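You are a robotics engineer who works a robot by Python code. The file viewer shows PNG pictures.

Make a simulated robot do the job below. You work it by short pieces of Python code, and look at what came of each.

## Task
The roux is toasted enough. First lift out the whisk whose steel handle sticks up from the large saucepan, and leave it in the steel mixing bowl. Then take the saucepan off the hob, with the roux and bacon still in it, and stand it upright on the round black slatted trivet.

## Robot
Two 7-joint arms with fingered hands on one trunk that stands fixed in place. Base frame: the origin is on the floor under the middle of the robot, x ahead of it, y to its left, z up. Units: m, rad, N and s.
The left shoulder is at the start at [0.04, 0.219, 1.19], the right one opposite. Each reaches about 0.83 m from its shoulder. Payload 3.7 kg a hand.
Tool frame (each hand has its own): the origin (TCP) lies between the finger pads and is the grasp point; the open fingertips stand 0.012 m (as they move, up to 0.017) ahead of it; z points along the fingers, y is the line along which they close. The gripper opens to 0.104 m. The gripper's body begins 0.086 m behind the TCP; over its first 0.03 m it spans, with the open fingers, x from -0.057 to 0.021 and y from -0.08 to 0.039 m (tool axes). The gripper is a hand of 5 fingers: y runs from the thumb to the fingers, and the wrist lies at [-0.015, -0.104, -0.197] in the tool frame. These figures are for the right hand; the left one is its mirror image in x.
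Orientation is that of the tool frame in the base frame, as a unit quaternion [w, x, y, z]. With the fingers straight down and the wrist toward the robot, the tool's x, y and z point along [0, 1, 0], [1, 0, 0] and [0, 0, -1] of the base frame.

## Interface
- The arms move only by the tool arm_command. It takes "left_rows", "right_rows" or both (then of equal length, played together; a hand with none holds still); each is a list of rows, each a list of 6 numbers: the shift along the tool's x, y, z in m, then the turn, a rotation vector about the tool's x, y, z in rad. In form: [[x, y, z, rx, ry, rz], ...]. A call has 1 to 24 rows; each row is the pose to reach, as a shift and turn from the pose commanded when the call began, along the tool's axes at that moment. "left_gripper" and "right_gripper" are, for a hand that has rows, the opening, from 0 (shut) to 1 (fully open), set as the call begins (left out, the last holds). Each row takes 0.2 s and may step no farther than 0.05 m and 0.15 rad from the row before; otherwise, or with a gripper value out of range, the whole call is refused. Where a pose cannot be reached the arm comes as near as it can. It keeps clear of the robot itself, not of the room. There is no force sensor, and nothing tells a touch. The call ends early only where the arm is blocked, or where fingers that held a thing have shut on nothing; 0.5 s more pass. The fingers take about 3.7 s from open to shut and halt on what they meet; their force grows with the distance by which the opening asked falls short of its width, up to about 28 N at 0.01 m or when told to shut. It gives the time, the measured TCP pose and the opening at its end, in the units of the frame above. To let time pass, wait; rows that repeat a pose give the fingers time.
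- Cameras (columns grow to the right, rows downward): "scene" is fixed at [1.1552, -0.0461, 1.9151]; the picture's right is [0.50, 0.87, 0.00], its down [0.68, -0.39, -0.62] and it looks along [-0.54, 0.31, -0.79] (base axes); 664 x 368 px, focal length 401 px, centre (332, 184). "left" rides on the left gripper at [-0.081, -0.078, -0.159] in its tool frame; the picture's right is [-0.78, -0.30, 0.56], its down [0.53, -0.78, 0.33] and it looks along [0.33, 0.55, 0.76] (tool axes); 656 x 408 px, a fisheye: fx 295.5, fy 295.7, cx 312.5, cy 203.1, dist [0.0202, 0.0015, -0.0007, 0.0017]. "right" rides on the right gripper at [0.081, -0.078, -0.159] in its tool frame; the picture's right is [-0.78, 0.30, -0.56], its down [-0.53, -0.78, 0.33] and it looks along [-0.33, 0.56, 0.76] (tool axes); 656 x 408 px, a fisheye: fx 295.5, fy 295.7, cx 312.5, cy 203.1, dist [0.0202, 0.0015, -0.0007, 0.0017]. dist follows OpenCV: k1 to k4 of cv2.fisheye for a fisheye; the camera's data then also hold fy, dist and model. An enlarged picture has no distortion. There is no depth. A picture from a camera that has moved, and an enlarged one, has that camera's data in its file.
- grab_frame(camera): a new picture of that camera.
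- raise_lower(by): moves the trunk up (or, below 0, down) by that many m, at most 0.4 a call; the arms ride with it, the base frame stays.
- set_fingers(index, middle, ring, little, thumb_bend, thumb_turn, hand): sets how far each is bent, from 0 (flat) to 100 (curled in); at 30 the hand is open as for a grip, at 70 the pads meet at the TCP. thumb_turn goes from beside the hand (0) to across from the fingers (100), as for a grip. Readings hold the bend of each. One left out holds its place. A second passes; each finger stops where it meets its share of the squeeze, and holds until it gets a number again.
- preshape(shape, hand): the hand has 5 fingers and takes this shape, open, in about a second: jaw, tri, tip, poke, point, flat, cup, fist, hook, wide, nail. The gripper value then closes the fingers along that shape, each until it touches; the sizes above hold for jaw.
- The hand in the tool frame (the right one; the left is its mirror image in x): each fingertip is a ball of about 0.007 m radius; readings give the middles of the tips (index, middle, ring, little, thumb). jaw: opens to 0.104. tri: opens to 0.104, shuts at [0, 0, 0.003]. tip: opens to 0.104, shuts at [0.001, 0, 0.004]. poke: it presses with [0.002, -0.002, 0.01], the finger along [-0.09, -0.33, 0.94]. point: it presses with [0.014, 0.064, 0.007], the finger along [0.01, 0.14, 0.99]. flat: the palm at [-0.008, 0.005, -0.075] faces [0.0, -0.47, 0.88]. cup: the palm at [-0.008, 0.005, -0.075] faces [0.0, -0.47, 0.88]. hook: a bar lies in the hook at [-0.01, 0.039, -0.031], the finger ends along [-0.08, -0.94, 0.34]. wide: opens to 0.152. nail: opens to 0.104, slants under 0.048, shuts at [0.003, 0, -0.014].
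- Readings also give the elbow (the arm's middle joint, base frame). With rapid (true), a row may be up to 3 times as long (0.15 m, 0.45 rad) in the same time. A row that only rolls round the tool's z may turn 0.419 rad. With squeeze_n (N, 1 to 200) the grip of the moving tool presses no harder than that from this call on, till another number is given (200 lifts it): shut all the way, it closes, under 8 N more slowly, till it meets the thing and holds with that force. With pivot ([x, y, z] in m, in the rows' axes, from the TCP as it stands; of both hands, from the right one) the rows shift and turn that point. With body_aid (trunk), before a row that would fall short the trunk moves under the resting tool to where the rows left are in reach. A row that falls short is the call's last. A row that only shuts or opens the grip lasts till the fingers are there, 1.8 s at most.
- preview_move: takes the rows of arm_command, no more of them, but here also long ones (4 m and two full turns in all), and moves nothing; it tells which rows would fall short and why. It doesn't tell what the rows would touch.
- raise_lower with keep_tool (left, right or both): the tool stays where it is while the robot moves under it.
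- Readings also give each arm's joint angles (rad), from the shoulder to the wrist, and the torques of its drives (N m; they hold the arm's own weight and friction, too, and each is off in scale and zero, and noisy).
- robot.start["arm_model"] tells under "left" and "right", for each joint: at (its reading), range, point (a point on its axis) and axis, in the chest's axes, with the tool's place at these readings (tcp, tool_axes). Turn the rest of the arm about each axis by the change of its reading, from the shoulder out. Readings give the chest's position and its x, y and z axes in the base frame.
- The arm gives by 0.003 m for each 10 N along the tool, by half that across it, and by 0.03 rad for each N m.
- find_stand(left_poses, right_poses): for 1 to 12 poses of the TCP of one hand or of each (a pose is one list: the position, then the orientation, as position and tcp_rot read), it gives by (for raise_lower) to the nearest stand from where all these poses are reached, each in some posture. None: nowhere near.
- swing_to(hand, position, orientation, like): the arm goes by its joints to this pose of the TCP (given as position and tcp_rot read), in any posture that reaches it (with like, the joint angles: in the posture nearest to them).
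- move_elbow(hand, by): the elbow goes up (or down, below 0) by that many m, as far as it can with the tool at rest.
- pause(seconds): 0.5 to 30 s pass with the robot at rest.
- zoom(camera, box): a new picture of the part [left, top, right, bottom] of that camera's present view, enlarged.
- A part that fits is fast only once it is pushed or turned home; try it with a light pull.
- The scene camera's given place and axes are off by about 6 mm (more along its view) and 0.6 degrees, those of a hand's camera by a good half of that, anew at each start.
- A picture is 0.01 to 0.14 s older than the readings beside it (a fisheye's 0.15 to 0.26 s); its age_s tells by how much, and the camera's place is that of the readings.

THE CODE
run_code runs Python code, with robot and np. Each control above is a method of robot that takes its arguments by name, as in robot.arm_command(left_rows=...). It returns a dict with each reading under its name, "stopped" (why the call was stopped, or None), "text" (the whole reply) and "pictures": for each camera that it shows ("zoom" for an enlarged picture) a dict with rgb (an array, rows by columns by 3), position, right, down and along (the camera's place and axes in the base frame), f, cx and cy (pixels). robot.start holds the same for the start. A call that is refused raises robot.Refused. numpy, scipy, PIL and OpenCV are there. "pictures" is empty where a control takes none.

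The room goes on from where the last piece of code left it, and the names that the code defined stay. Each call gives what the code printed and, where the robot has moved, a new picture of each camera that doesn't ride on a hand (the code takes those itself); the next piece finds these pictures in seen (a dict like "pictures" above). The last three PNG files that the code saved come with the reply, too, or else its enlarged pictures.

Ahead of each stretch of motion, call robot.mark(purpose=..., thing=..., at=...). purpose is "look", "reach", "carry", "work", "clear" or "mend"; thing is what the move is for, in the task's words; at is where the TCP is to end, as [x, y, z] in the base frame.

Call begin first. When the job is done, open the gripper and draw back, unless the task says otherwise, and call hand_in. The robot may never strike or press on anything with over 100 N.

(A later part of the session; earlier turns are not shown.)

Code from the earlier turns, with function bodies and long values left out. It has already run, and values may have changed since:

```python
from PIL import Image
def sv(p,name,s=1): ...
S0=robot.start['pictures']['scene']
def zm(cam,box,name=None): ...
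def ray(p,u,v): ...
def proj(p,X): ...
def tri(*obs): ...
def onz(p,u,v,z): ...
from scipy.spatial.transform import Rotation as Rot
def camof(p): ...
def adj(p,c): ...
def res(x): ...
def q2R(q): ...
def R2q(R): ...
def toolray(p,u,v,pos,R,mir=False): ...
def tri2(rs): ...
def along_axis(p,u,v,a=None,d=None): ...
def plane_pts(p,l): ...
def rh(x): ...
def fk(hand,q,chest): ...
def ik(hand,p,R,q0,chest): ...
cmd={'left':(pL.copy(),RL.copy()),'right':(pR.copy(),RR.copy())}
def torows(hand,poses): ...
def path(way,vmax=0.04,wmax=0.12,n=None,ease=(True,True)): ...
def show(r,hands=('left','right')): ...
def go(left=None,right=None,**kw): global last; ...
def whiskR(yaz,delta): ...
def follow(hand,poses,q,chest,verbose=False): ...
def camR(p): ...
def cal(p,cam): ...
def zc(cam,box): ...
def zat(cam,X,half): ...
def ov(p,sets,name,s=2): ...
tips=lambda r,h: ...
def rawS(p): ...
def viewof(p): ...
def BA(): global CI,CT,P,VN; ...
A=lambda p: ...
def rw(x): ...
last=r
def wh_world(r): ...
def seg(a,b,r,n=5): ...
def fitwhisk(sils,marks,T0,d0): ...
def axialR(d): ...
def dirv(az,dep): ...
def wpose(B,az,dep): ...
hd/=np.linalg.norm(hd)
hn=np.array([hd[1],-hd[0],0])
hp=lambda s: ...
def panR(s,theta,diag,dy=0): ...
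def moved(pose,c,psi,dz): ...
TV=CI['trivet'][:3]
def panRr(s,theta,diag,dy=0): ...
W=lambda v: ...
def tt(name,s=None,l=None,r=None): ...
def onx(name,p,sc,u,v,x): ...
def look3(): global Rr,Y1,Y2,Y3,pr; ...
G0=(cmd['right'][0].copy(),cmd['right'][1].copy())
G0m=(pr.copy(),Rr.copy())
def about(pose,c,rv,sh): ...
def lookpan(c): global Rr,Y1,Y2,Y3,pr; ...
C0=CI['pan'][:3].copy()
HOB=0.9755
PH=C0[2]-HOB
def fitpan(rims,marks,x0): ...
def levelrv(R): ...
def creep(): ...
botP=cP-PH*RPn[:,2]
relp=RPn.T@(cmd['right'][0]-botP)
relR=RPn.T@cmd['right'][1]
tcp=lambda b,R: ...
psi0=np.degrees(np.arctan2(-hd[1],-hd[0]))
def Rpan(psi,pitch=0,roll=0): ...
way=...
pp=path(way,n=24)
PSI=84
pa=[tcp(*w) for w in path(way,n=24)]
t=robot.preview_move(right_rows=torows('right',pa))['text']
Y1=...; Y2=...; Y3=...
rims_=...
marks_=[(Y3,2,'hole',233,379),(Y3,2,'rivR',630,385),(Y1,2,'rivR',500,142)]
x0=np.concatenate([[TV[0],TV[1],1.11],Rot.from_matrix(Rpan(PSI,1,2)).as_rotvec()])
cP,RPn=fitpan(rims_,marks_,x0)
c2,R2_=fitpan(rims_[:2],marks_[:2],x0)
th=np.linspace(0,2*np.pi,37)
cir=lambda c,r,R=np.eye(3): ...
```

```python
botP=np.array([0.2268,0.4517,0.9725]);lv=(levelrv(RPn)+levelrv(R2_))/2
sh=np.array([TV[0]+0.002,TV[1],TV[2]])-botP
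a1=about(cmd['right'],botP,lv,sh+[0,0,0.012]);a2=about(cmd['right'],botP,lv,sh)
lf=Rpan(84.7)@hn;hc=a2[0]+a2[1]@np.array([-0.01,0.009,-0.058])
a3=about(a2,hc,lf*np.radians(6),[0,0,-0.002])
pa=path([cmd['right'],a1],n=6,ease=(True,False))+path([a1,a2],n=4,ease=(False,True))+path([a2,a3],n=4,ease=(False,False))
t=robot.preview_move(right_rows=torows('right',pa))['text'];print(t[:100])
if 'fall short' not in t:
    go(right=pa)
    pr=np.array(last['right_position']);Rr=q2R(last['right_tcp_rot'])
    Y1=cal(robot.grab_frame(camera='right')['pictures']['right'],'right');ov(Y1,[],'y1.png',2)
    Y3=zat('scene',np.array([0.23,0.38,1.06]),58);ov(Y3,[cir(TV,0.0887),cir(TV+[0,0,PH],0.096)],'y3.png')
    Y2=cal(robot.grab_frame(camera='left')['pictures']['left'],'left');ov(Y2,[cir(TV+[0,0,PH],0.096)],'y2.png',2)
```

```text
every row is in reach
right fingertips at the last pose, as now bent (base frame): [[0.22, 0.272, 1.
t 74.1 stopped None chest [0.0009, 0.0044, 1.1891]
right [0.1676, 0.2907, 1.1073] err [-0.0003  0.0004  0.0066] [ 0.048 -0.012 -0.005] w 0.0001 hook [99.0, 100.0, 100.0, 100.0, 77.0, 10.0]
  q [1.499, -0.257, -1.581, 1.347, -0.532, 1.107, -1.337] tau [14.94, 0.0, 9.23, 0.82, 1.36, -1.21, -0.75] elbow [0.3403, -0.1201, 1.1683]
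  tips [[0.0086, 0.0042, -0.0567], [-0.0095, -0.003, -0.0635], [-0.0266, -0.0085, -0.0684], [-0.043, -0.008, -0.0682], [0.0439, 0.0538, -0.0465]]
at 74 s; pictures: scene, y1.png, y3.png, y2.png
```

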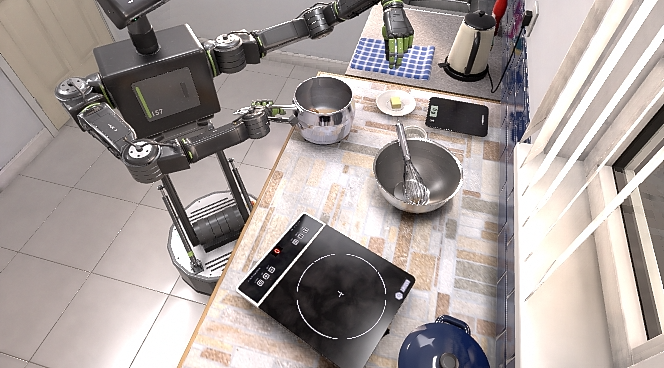

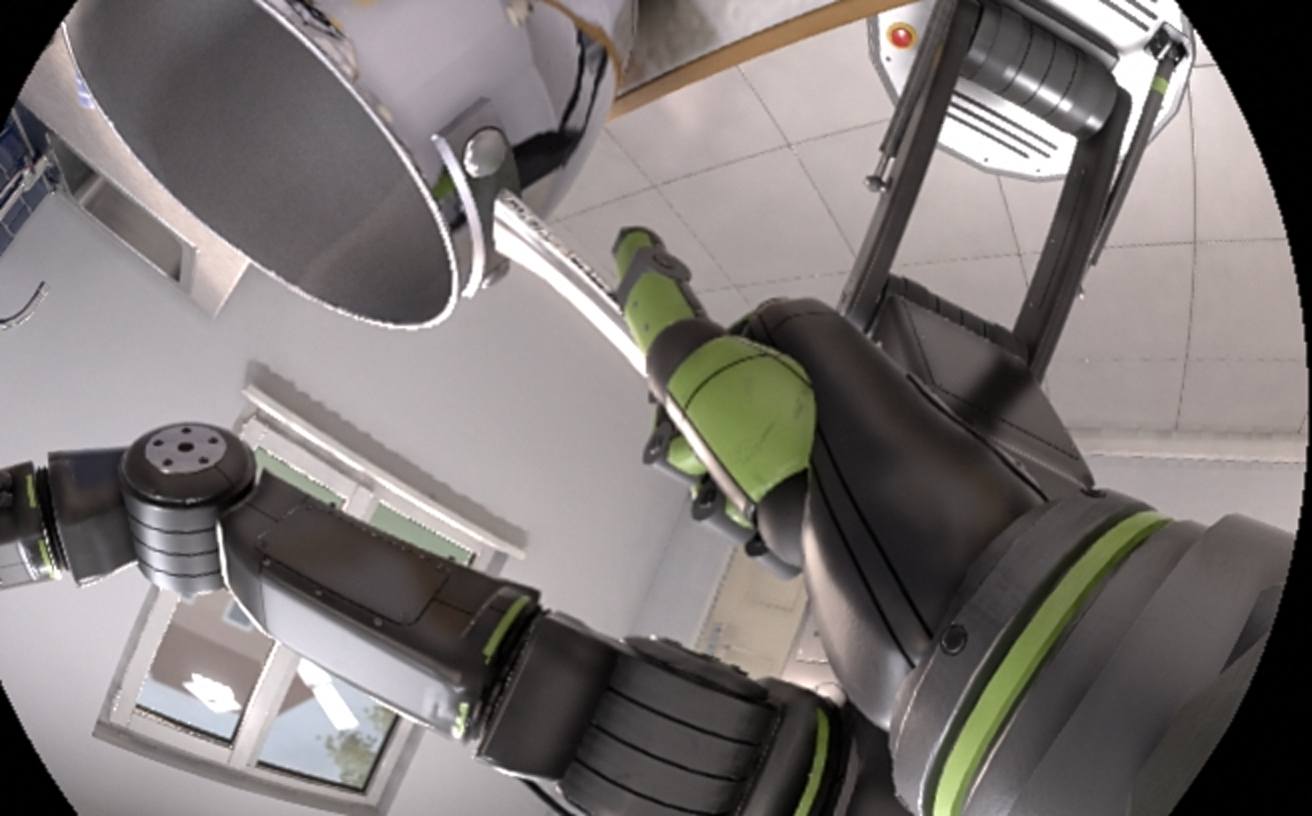

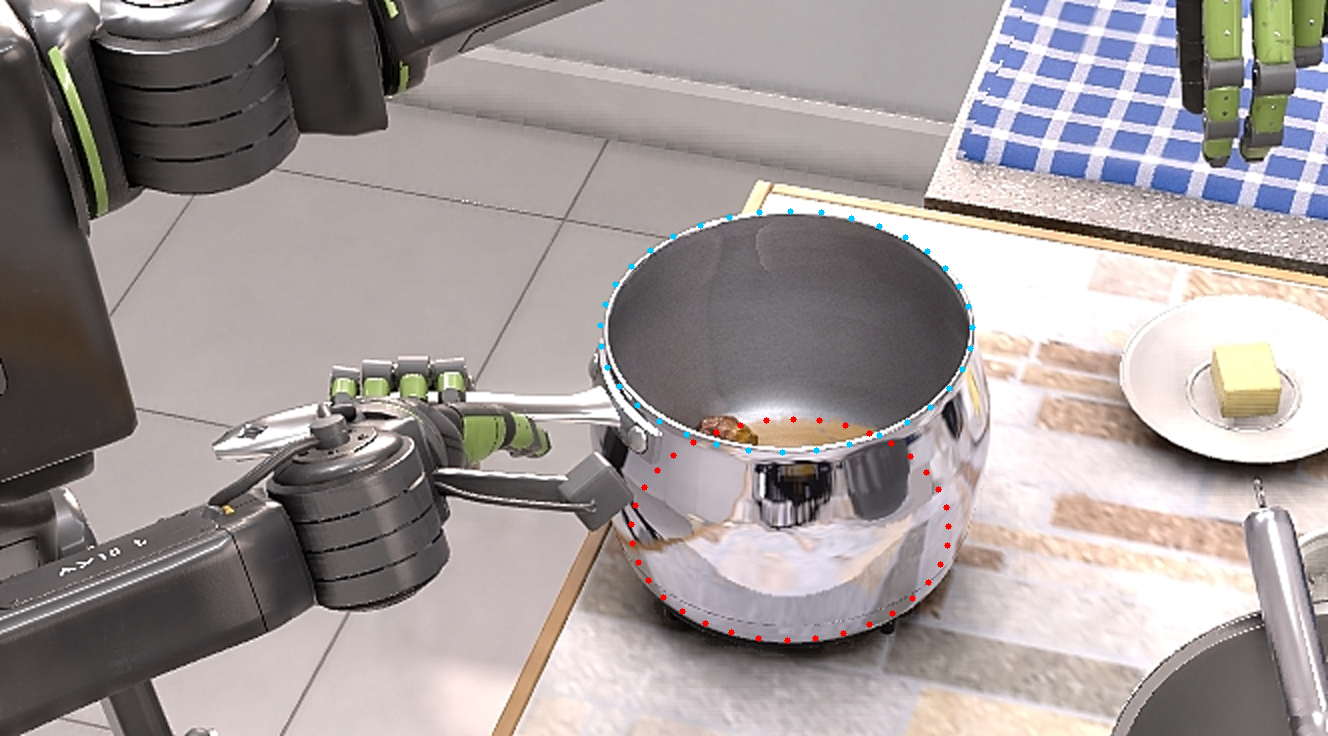

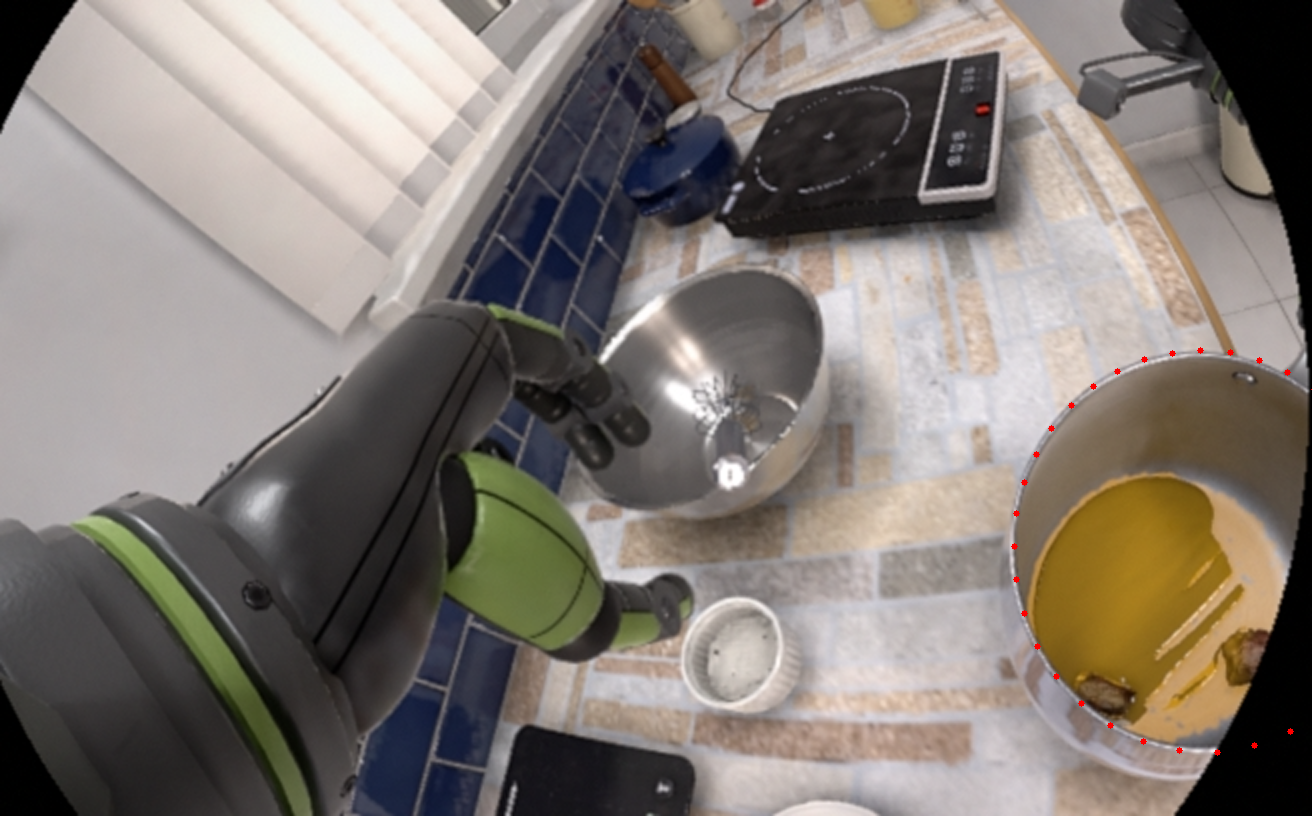

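```python
c2,R2_=fitpan([(Y3,2,[(790,211),(880,226),(945,268),(974,325),(955,387),(880,437),(785,453),(690,435),(622,388),(603,330),(632,266),(700,224)]),
 (Y2,2,[(1287,374),(1200,351),(1117,372),(1052,428),(1017,513),(1016,579),(1037,646),(1081,703),(1143,741),(1200,752)])],[(Y3,2,'hole',252,434),(Y3,2,'rivR',637,438)],np.concatenate([TV+[0,0,PH],Rot.from_matrix(Rpan(PSI,1,1)).as_rotvec()]))
psi=np.degrees(np.arctan2(*(R2_@-hd)[1::-1]))
hw=lambda s:Rpan(psi)@(hp(s)-C0)+np.array([c2[0],c2[1],TV[2]+PH])
Gt=moved(G0m,c2,psi,TV[2]-HOB);Gt=(Gt[0]+Gt[1]@np.array([0,0.006,0.001])-[0,0,0.0015],Gt[1])
for s_ in (0.15,0.18,0.21,0.24):print(s_,Rr.T@(hw(s_)-pr),Gt[1].T@(hw(s_)-Gt[0]))
print(Gt[0]-cmd['right'][0],np.degrees(Rot.from_matrix(Gt[1]@cmd['right'][1].T).as_rotvec()))
pa=path([cmd['right'],Gt],n=8)
t=robot.preview_move(right_rows=torows('right',pa))['text'];print(t[:100])
if 'fall short' not in t:
    robot.mark(purpose='clear',thing='saucepan',at=[0.36,0.16,1.13])
    go(right=pa,right_gripper=1.0)
    pr=np.array(last['right_position']);Rr=q2R(last['right_tcp_rot'])
    Y1=cal(robot.grab_frame(camera='right')['pictures']['right'],'right');ov(Y1,[[hw(s) for s in np.arange(0.11,0.3,0.02)]],'y1.png',2)
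    Y3=zat('scene',np.array([0.23,0.38,1.06]),58);ov(Y3,[cir(TV,0.0887),cir(TV+[0,0,PH],0.096)],'y3.png')
```

```text
rim [0.2314 0.4537 1.0722] bottom [0.2299 0.4523 0.9319] pitch up -0.6 left side up 0.6 psi 85.4 lowest 0.9307 res 0.0015
0.15 [ 0.0368  0.0268 -0.0469] [ 0.0385  0.0154 -0.0395]
0.18 [ 0.009   0.0141 -0.056 ] [ 0.0083  0.0079 -0.0462]
0.21 [-0.0188  0.0046 -0.0659] [-0.0213  0.0033 -0.0542]
0.24 [-0.0465 -0.0019 -0.0765] [-0.0502  0.0015 -0.0633]
[ 0.0113 -0.0034  0.006 ] [-3.6506 12.4116  3.7106]
every row is in reach
right fingertips at the last pose, as now bent (base frame): [[0.229, 0.27, 1.
t 76.9 stopped None chest [0.0008, 0.0045, 1.1891]
right [0.181, 0.2881, 1.1079] err [0.0019 0.0012 0.0012] [ 0.001 -0.002 -0.004] w 0.0398 hook [59.0, 53.0, 58.0, 68.0, 78.0, 14.0]
  q [1.41, -0.323, -1.571, 1.141, -0.414, 1.342, -1.309] tau [13.53, -1.02, 5.67, 1.3, 0.82, -0.01, -0.19] elbow [0.3314, -0.0974, 1.1435]
  tips [[0.0079, 0.0329, -0.0169], [-0.0099, 0.0364, -0.0099], [-0.0296, 0.0313, -0.0163], [-0.0462, 0.0213, -0.0302], [0.0494, 0.0485, -0.0406]]
at 77 s; pictures: scene, y1.png, y3.png
```

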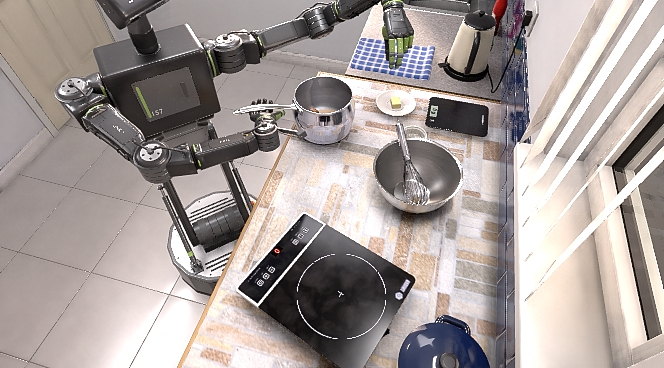

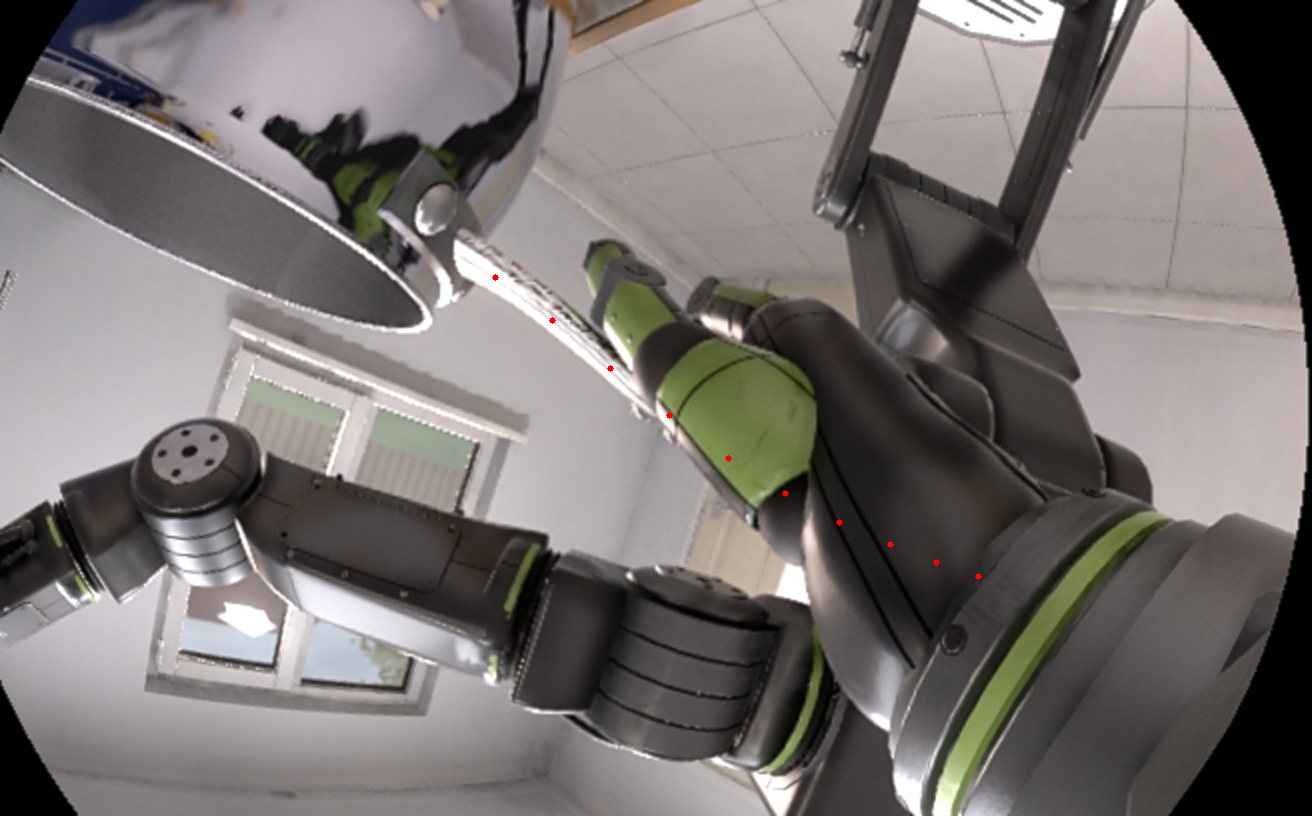

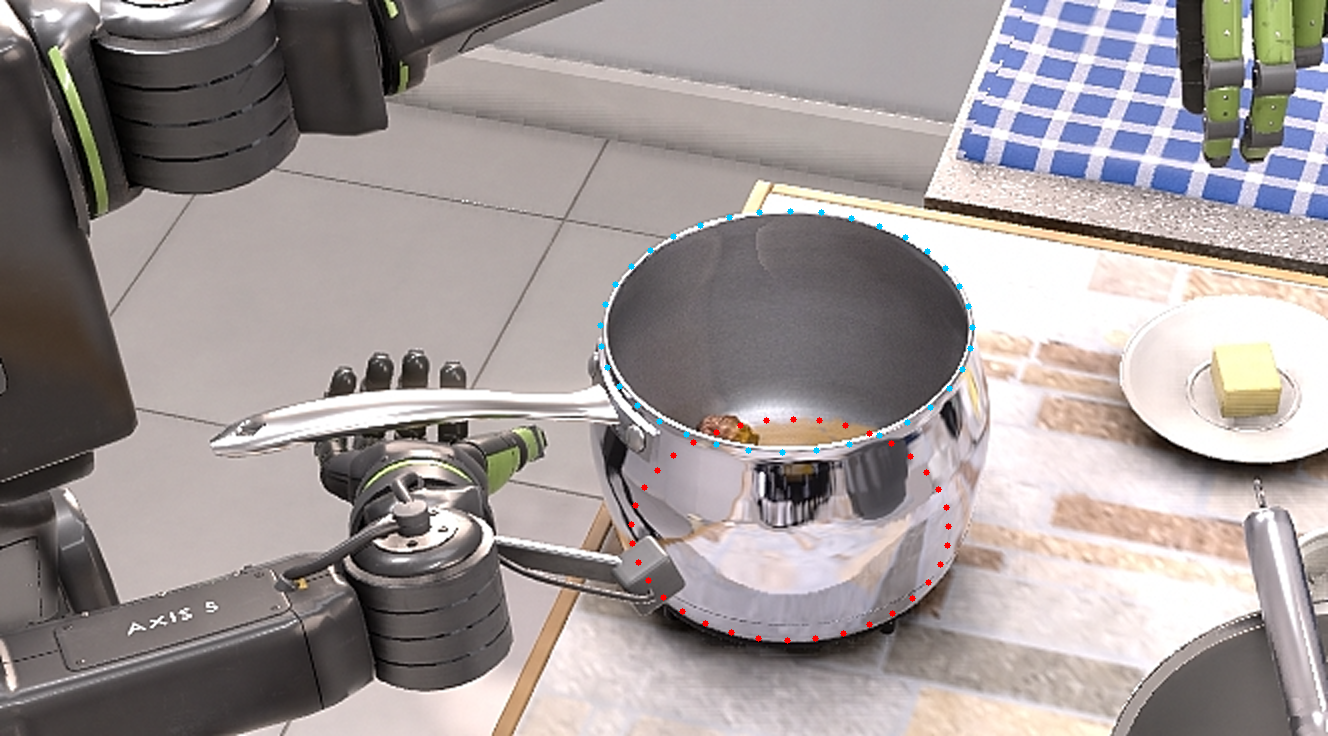

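```python
p0,R0_=cmd['right'];Rz=lambda a:Rot.from_euler('z',a,degrees=True).as_matrix()
pa=path([cmd['right'],(p0+[0.012,-0.006,-0.026],R0_),(p0+[0.05,-0.03,-0.032],Rz(-3)@R0_),(p0+[0.10,-0.065,-0.025],Rz(-10)@R0_),(np.array([0.36,0.14,1.14]),Rz(-28)@R0_)],vmax=0.022)
tp=np.array(last['right_fingertips']);H=np.array([hw(s) for s in np.arange(0.10,0.301,0.005)])
for p,R in pa:
    X=tp@R.T+p;print(p.round(3),np.linalg.norm(X[:,None]-H[None],axis=2).min(1).round(3),(p+R@[0.081,-0.078,-0.159]).round(3))
t=robot.preview_move(right_rows=torows('right',pa))['text'];print(t[:200])
ok=min(np.linalg.norm((tp@R.T+p)[:,None]-H[None],axis=2).min() for p,R in pa)>0.022
if 'fall short' not in t and ok:
    robot.mark(purpose='clear',thing='saucepan',at=[0.36,0.14,1.14])
    go(right=pa)
    Y3=zc('scene',[220,60,500,220]);ov(Y3,[cir(TV+[0,0,PH],0.096)],'y3.png')
    Y2=cal(robot.grab_frame(camera='left')['pictures']['left'],'left');ov(Y2,[],'y2.png',2)
    Y1=zat('right',TV+[0,0,0.06],90);ov(Y1,[],'y1.png',1.3)
```

```text
[0.181 0.286 1.101] [0.037 0.049 0.047 0.035 0.035] [0.375 0.295 1.094]
[0.185 0.284 1.089] [0.039 0.05  0.048 0.037 0.045] [0.38  0.293 1.083]
[0.195 0.279 1.078] [0.043 0.051 0.049 0.039 0.058] [0.389 0.286 1.072]
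[0.211 0.269 1.074] [0.045 0.048 0.046 0.04  0.069] [0.405 0.272 1.068]
[0.229 0.257 1.075] [0.049 0.047 0.045 0.042 0.08 ] [0.423 0.256 1.068]
[0.246 0.246 1.076] [0.059 0.052 0.049 0.049 0.094] [0.44  0.237 1.07 ]
[0.262 0.235 1.078] [0.07  0.06  0.056 0.058 0.108] [0.456 0.218 1.072]
[0.277 0.224 1.081] [0.081 0.069 0.064 0.067 0.121] [0.47  0.2   1.075]
[0.29  0.213 1.086] [0.092 0.078 0.073 0.076 0.133] [0.482 0.18  1.08 ]
[0.304 0.201 1.092] [0.102 0.087 0.081 0.085 0.144] [0.494 0.159 1.086]
[0.316 0.188 1.101] [0.113 0.096 0.09  0.094 0.154] [0.504 0.138 1.094]
[0.328 0.176 1.11 ] [0.123 0.106 0.1   0.105 0.164] [0.513 0.116 1.104]
[0.34  0.163 1.12 ] [0.134 0.116 0.11  0.117 0.174] [0.522 0.095 1.114]
[0.35  0.152 1.13 ] [0.144 0.127 0.122 0.129 0.184] [0.529 0.075 1.124]
[0.357 0.144 1.137] [0.152 0.134 0.13  0.138 0.19 ] [0.534 0.063 1.13 ]
[0.36 0.14 1.14] [0.156 0.138 0.134 0.142 0.194] [0.536 0.056 1.134]
every row is in reach
right fingertips at the last pose, as now bent (base frame): [[0.362, 0.138, 1.104], [0.344, 0.132, 1.108], [0.335, 0.115, 1.114], [0.333, 0.091, 1.122], [0.4, 0.147, 1.073]]
t 80.6 stopped None chest [0.0017, 0.0043, 1.1882]
right [0.3601, 0.1399, 1.1417] err [ 0.0001 -0.0001  0.0017] [-0.004 -0.003 -0.007] w 0.0398 hook [59.0, 53.0, 58.0, 68.0, 78.0, 14.0]
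  q [1.482, 0.307, -1.511, 1.435, -0.367, 1.21, -1.225] tau [16.54, -0.47, 6.56, 1.1, 0.87, -0.09, -0.17] elbow [0.3425, -0.2952, 1.1625]
  tips [[0.0079, 0.0329, -0.0169], [-0.0099, 0.0364, -0.0099], [-0.0296, 0.0313, -0.0163], [-0.0462, 0.0213, -0.0302], [0.0494, 0.0485, -0.0406]]
at 81 s; pictures: scene, y3.png, y2.png, y1.png
```

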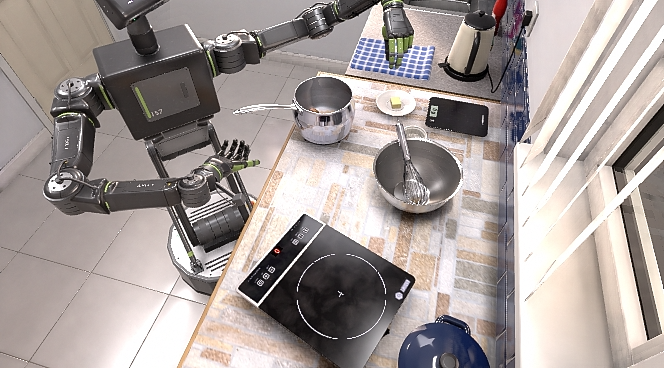

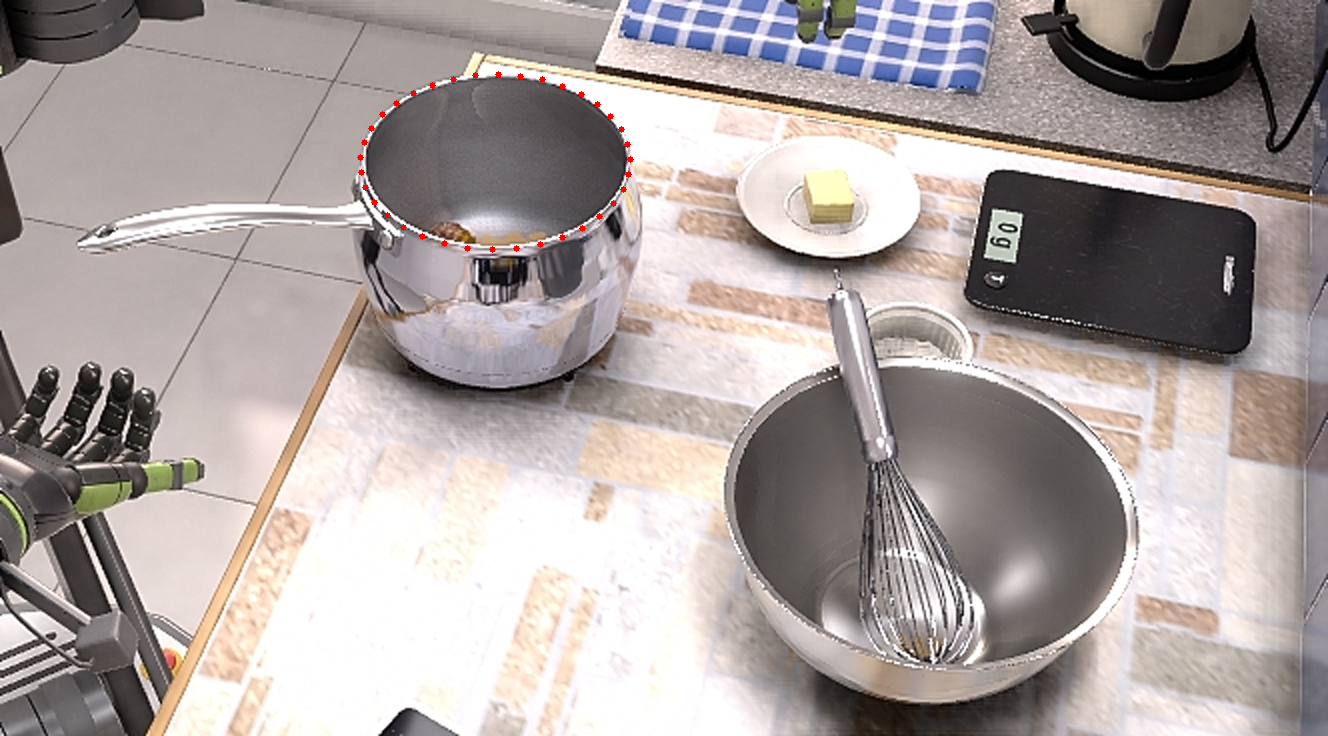

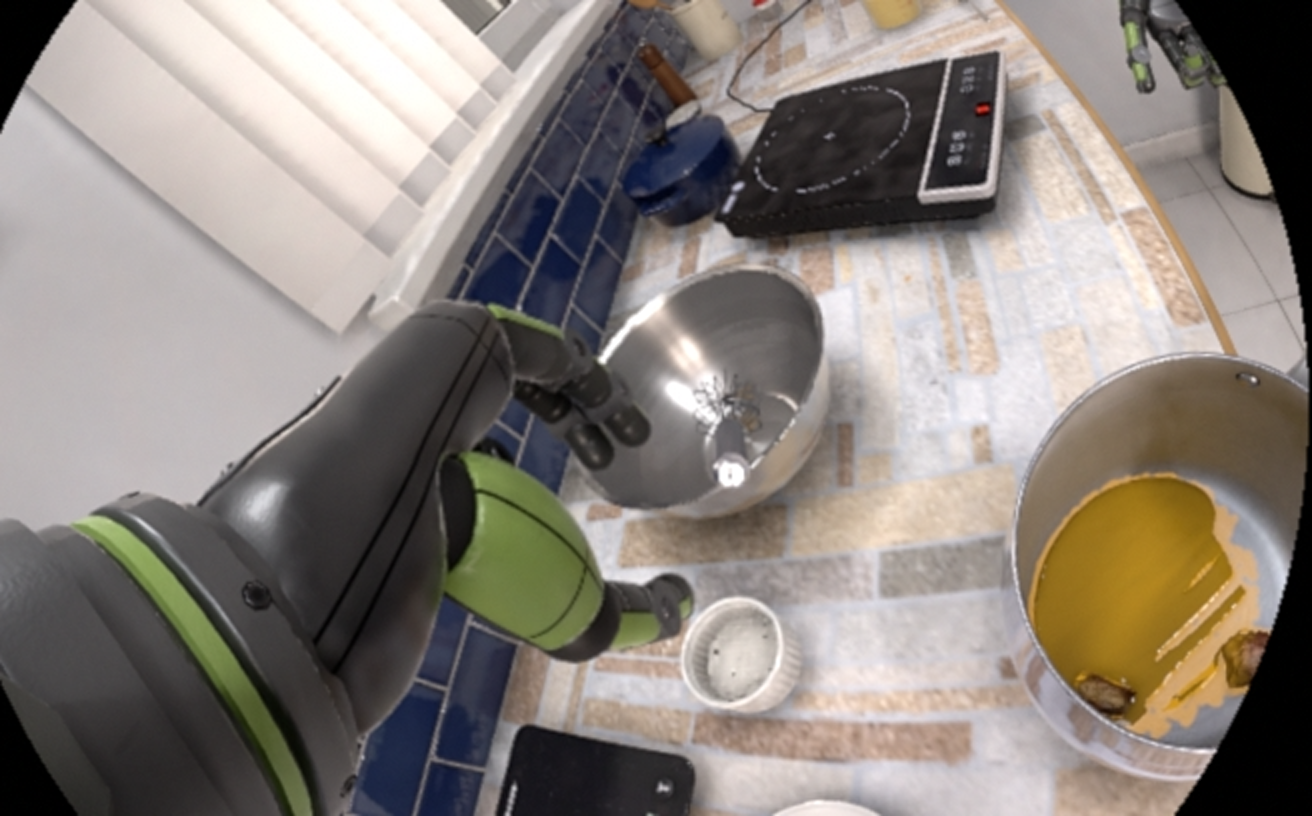

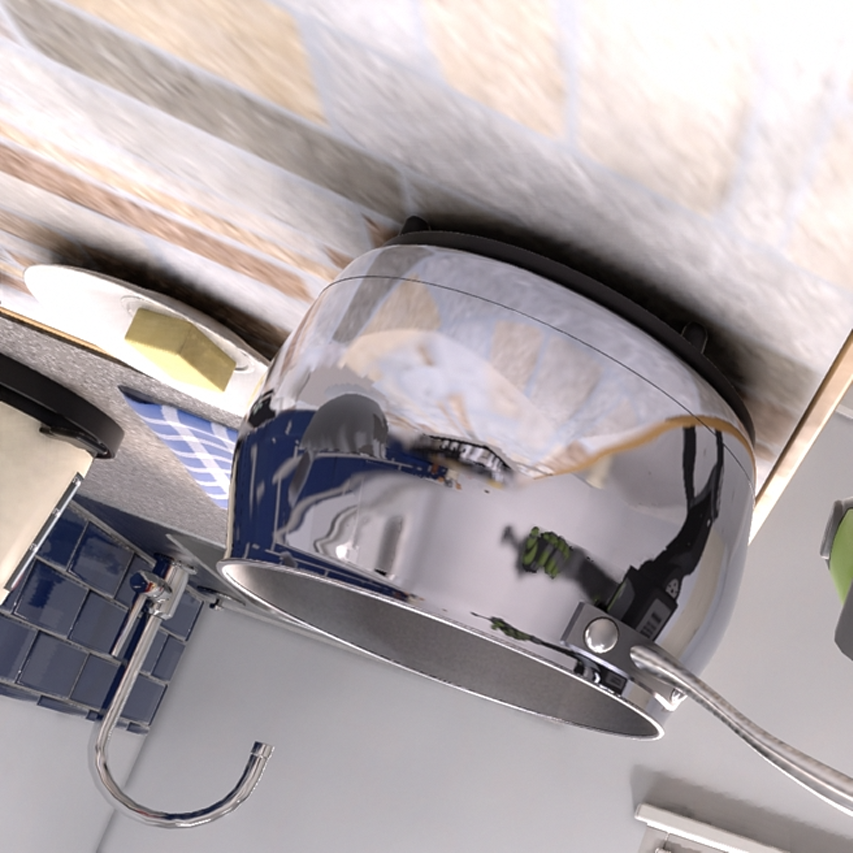

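```python
S1=robot.grab_frame(camera='scene')['pictures']['scene']
Image.fromarray(np.vstack([S0['rgb'],S1['rgb']]).astype('uint8')).resize((1162,1288),Image.LANCZOS).save('cmp.png')
ov(zc('scene',[230,190,470,360]),[],'y3.png')
```

```text
at 81 s; pictures: cmp.png, y3.png
```

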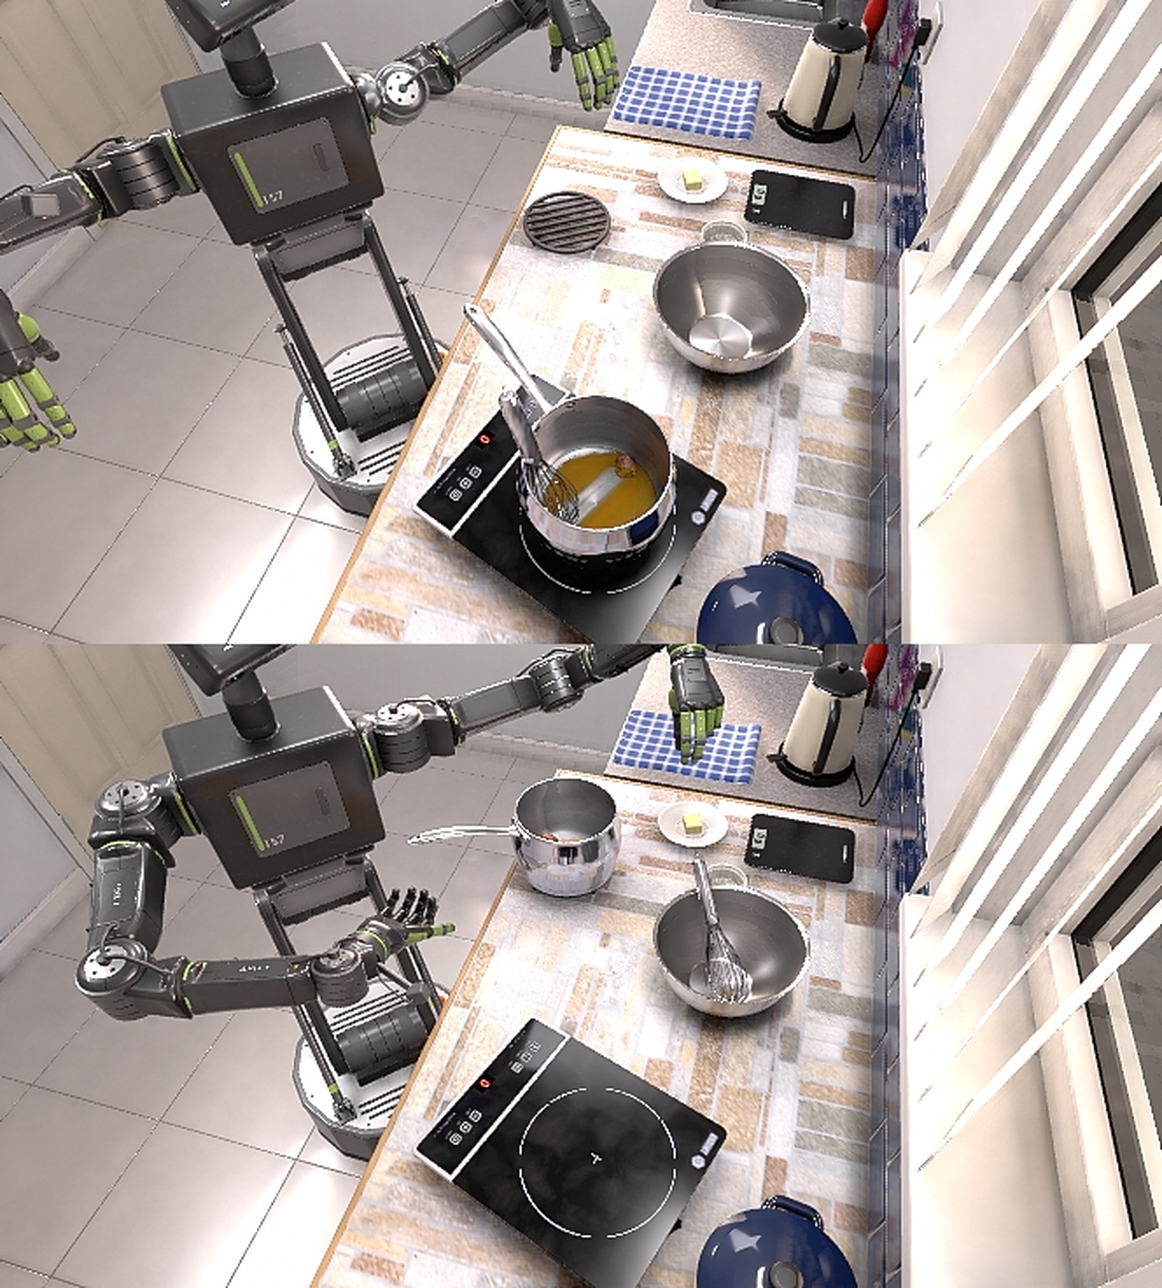

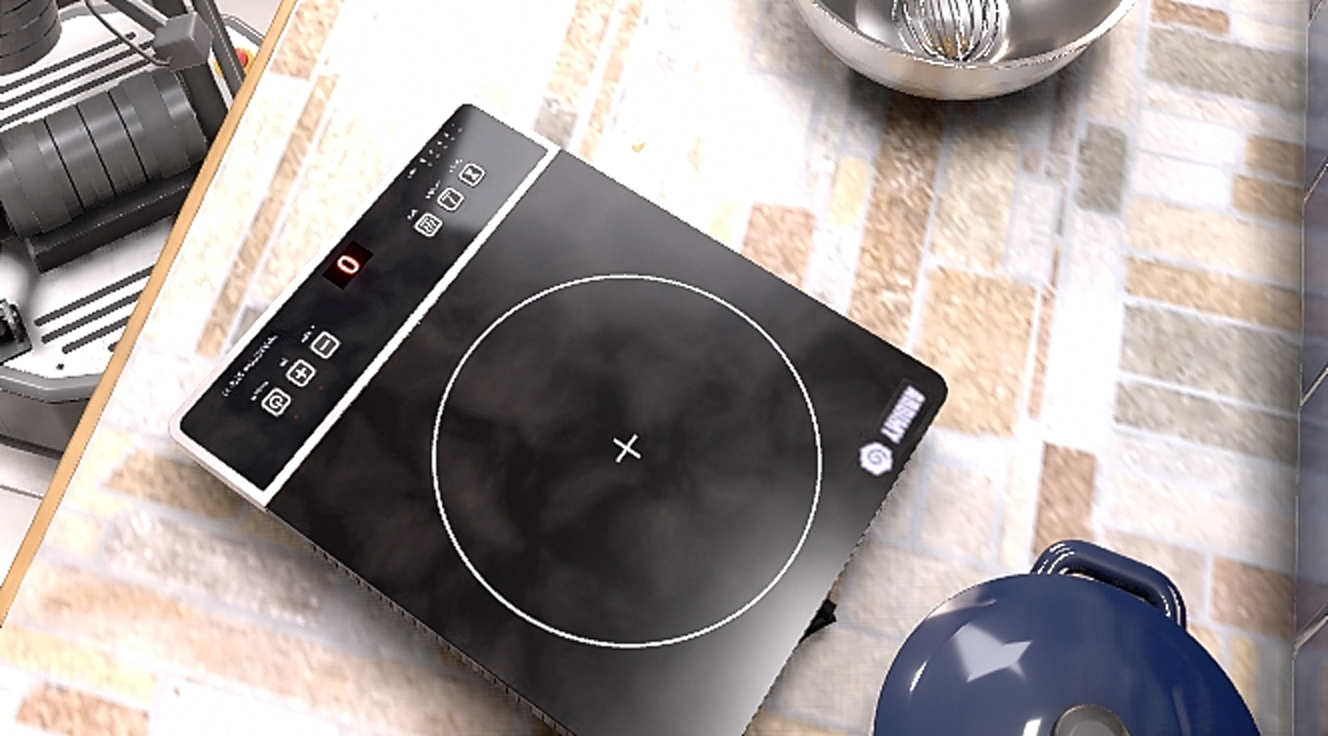

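Request:
hand_in()

```text
Handed in.
```

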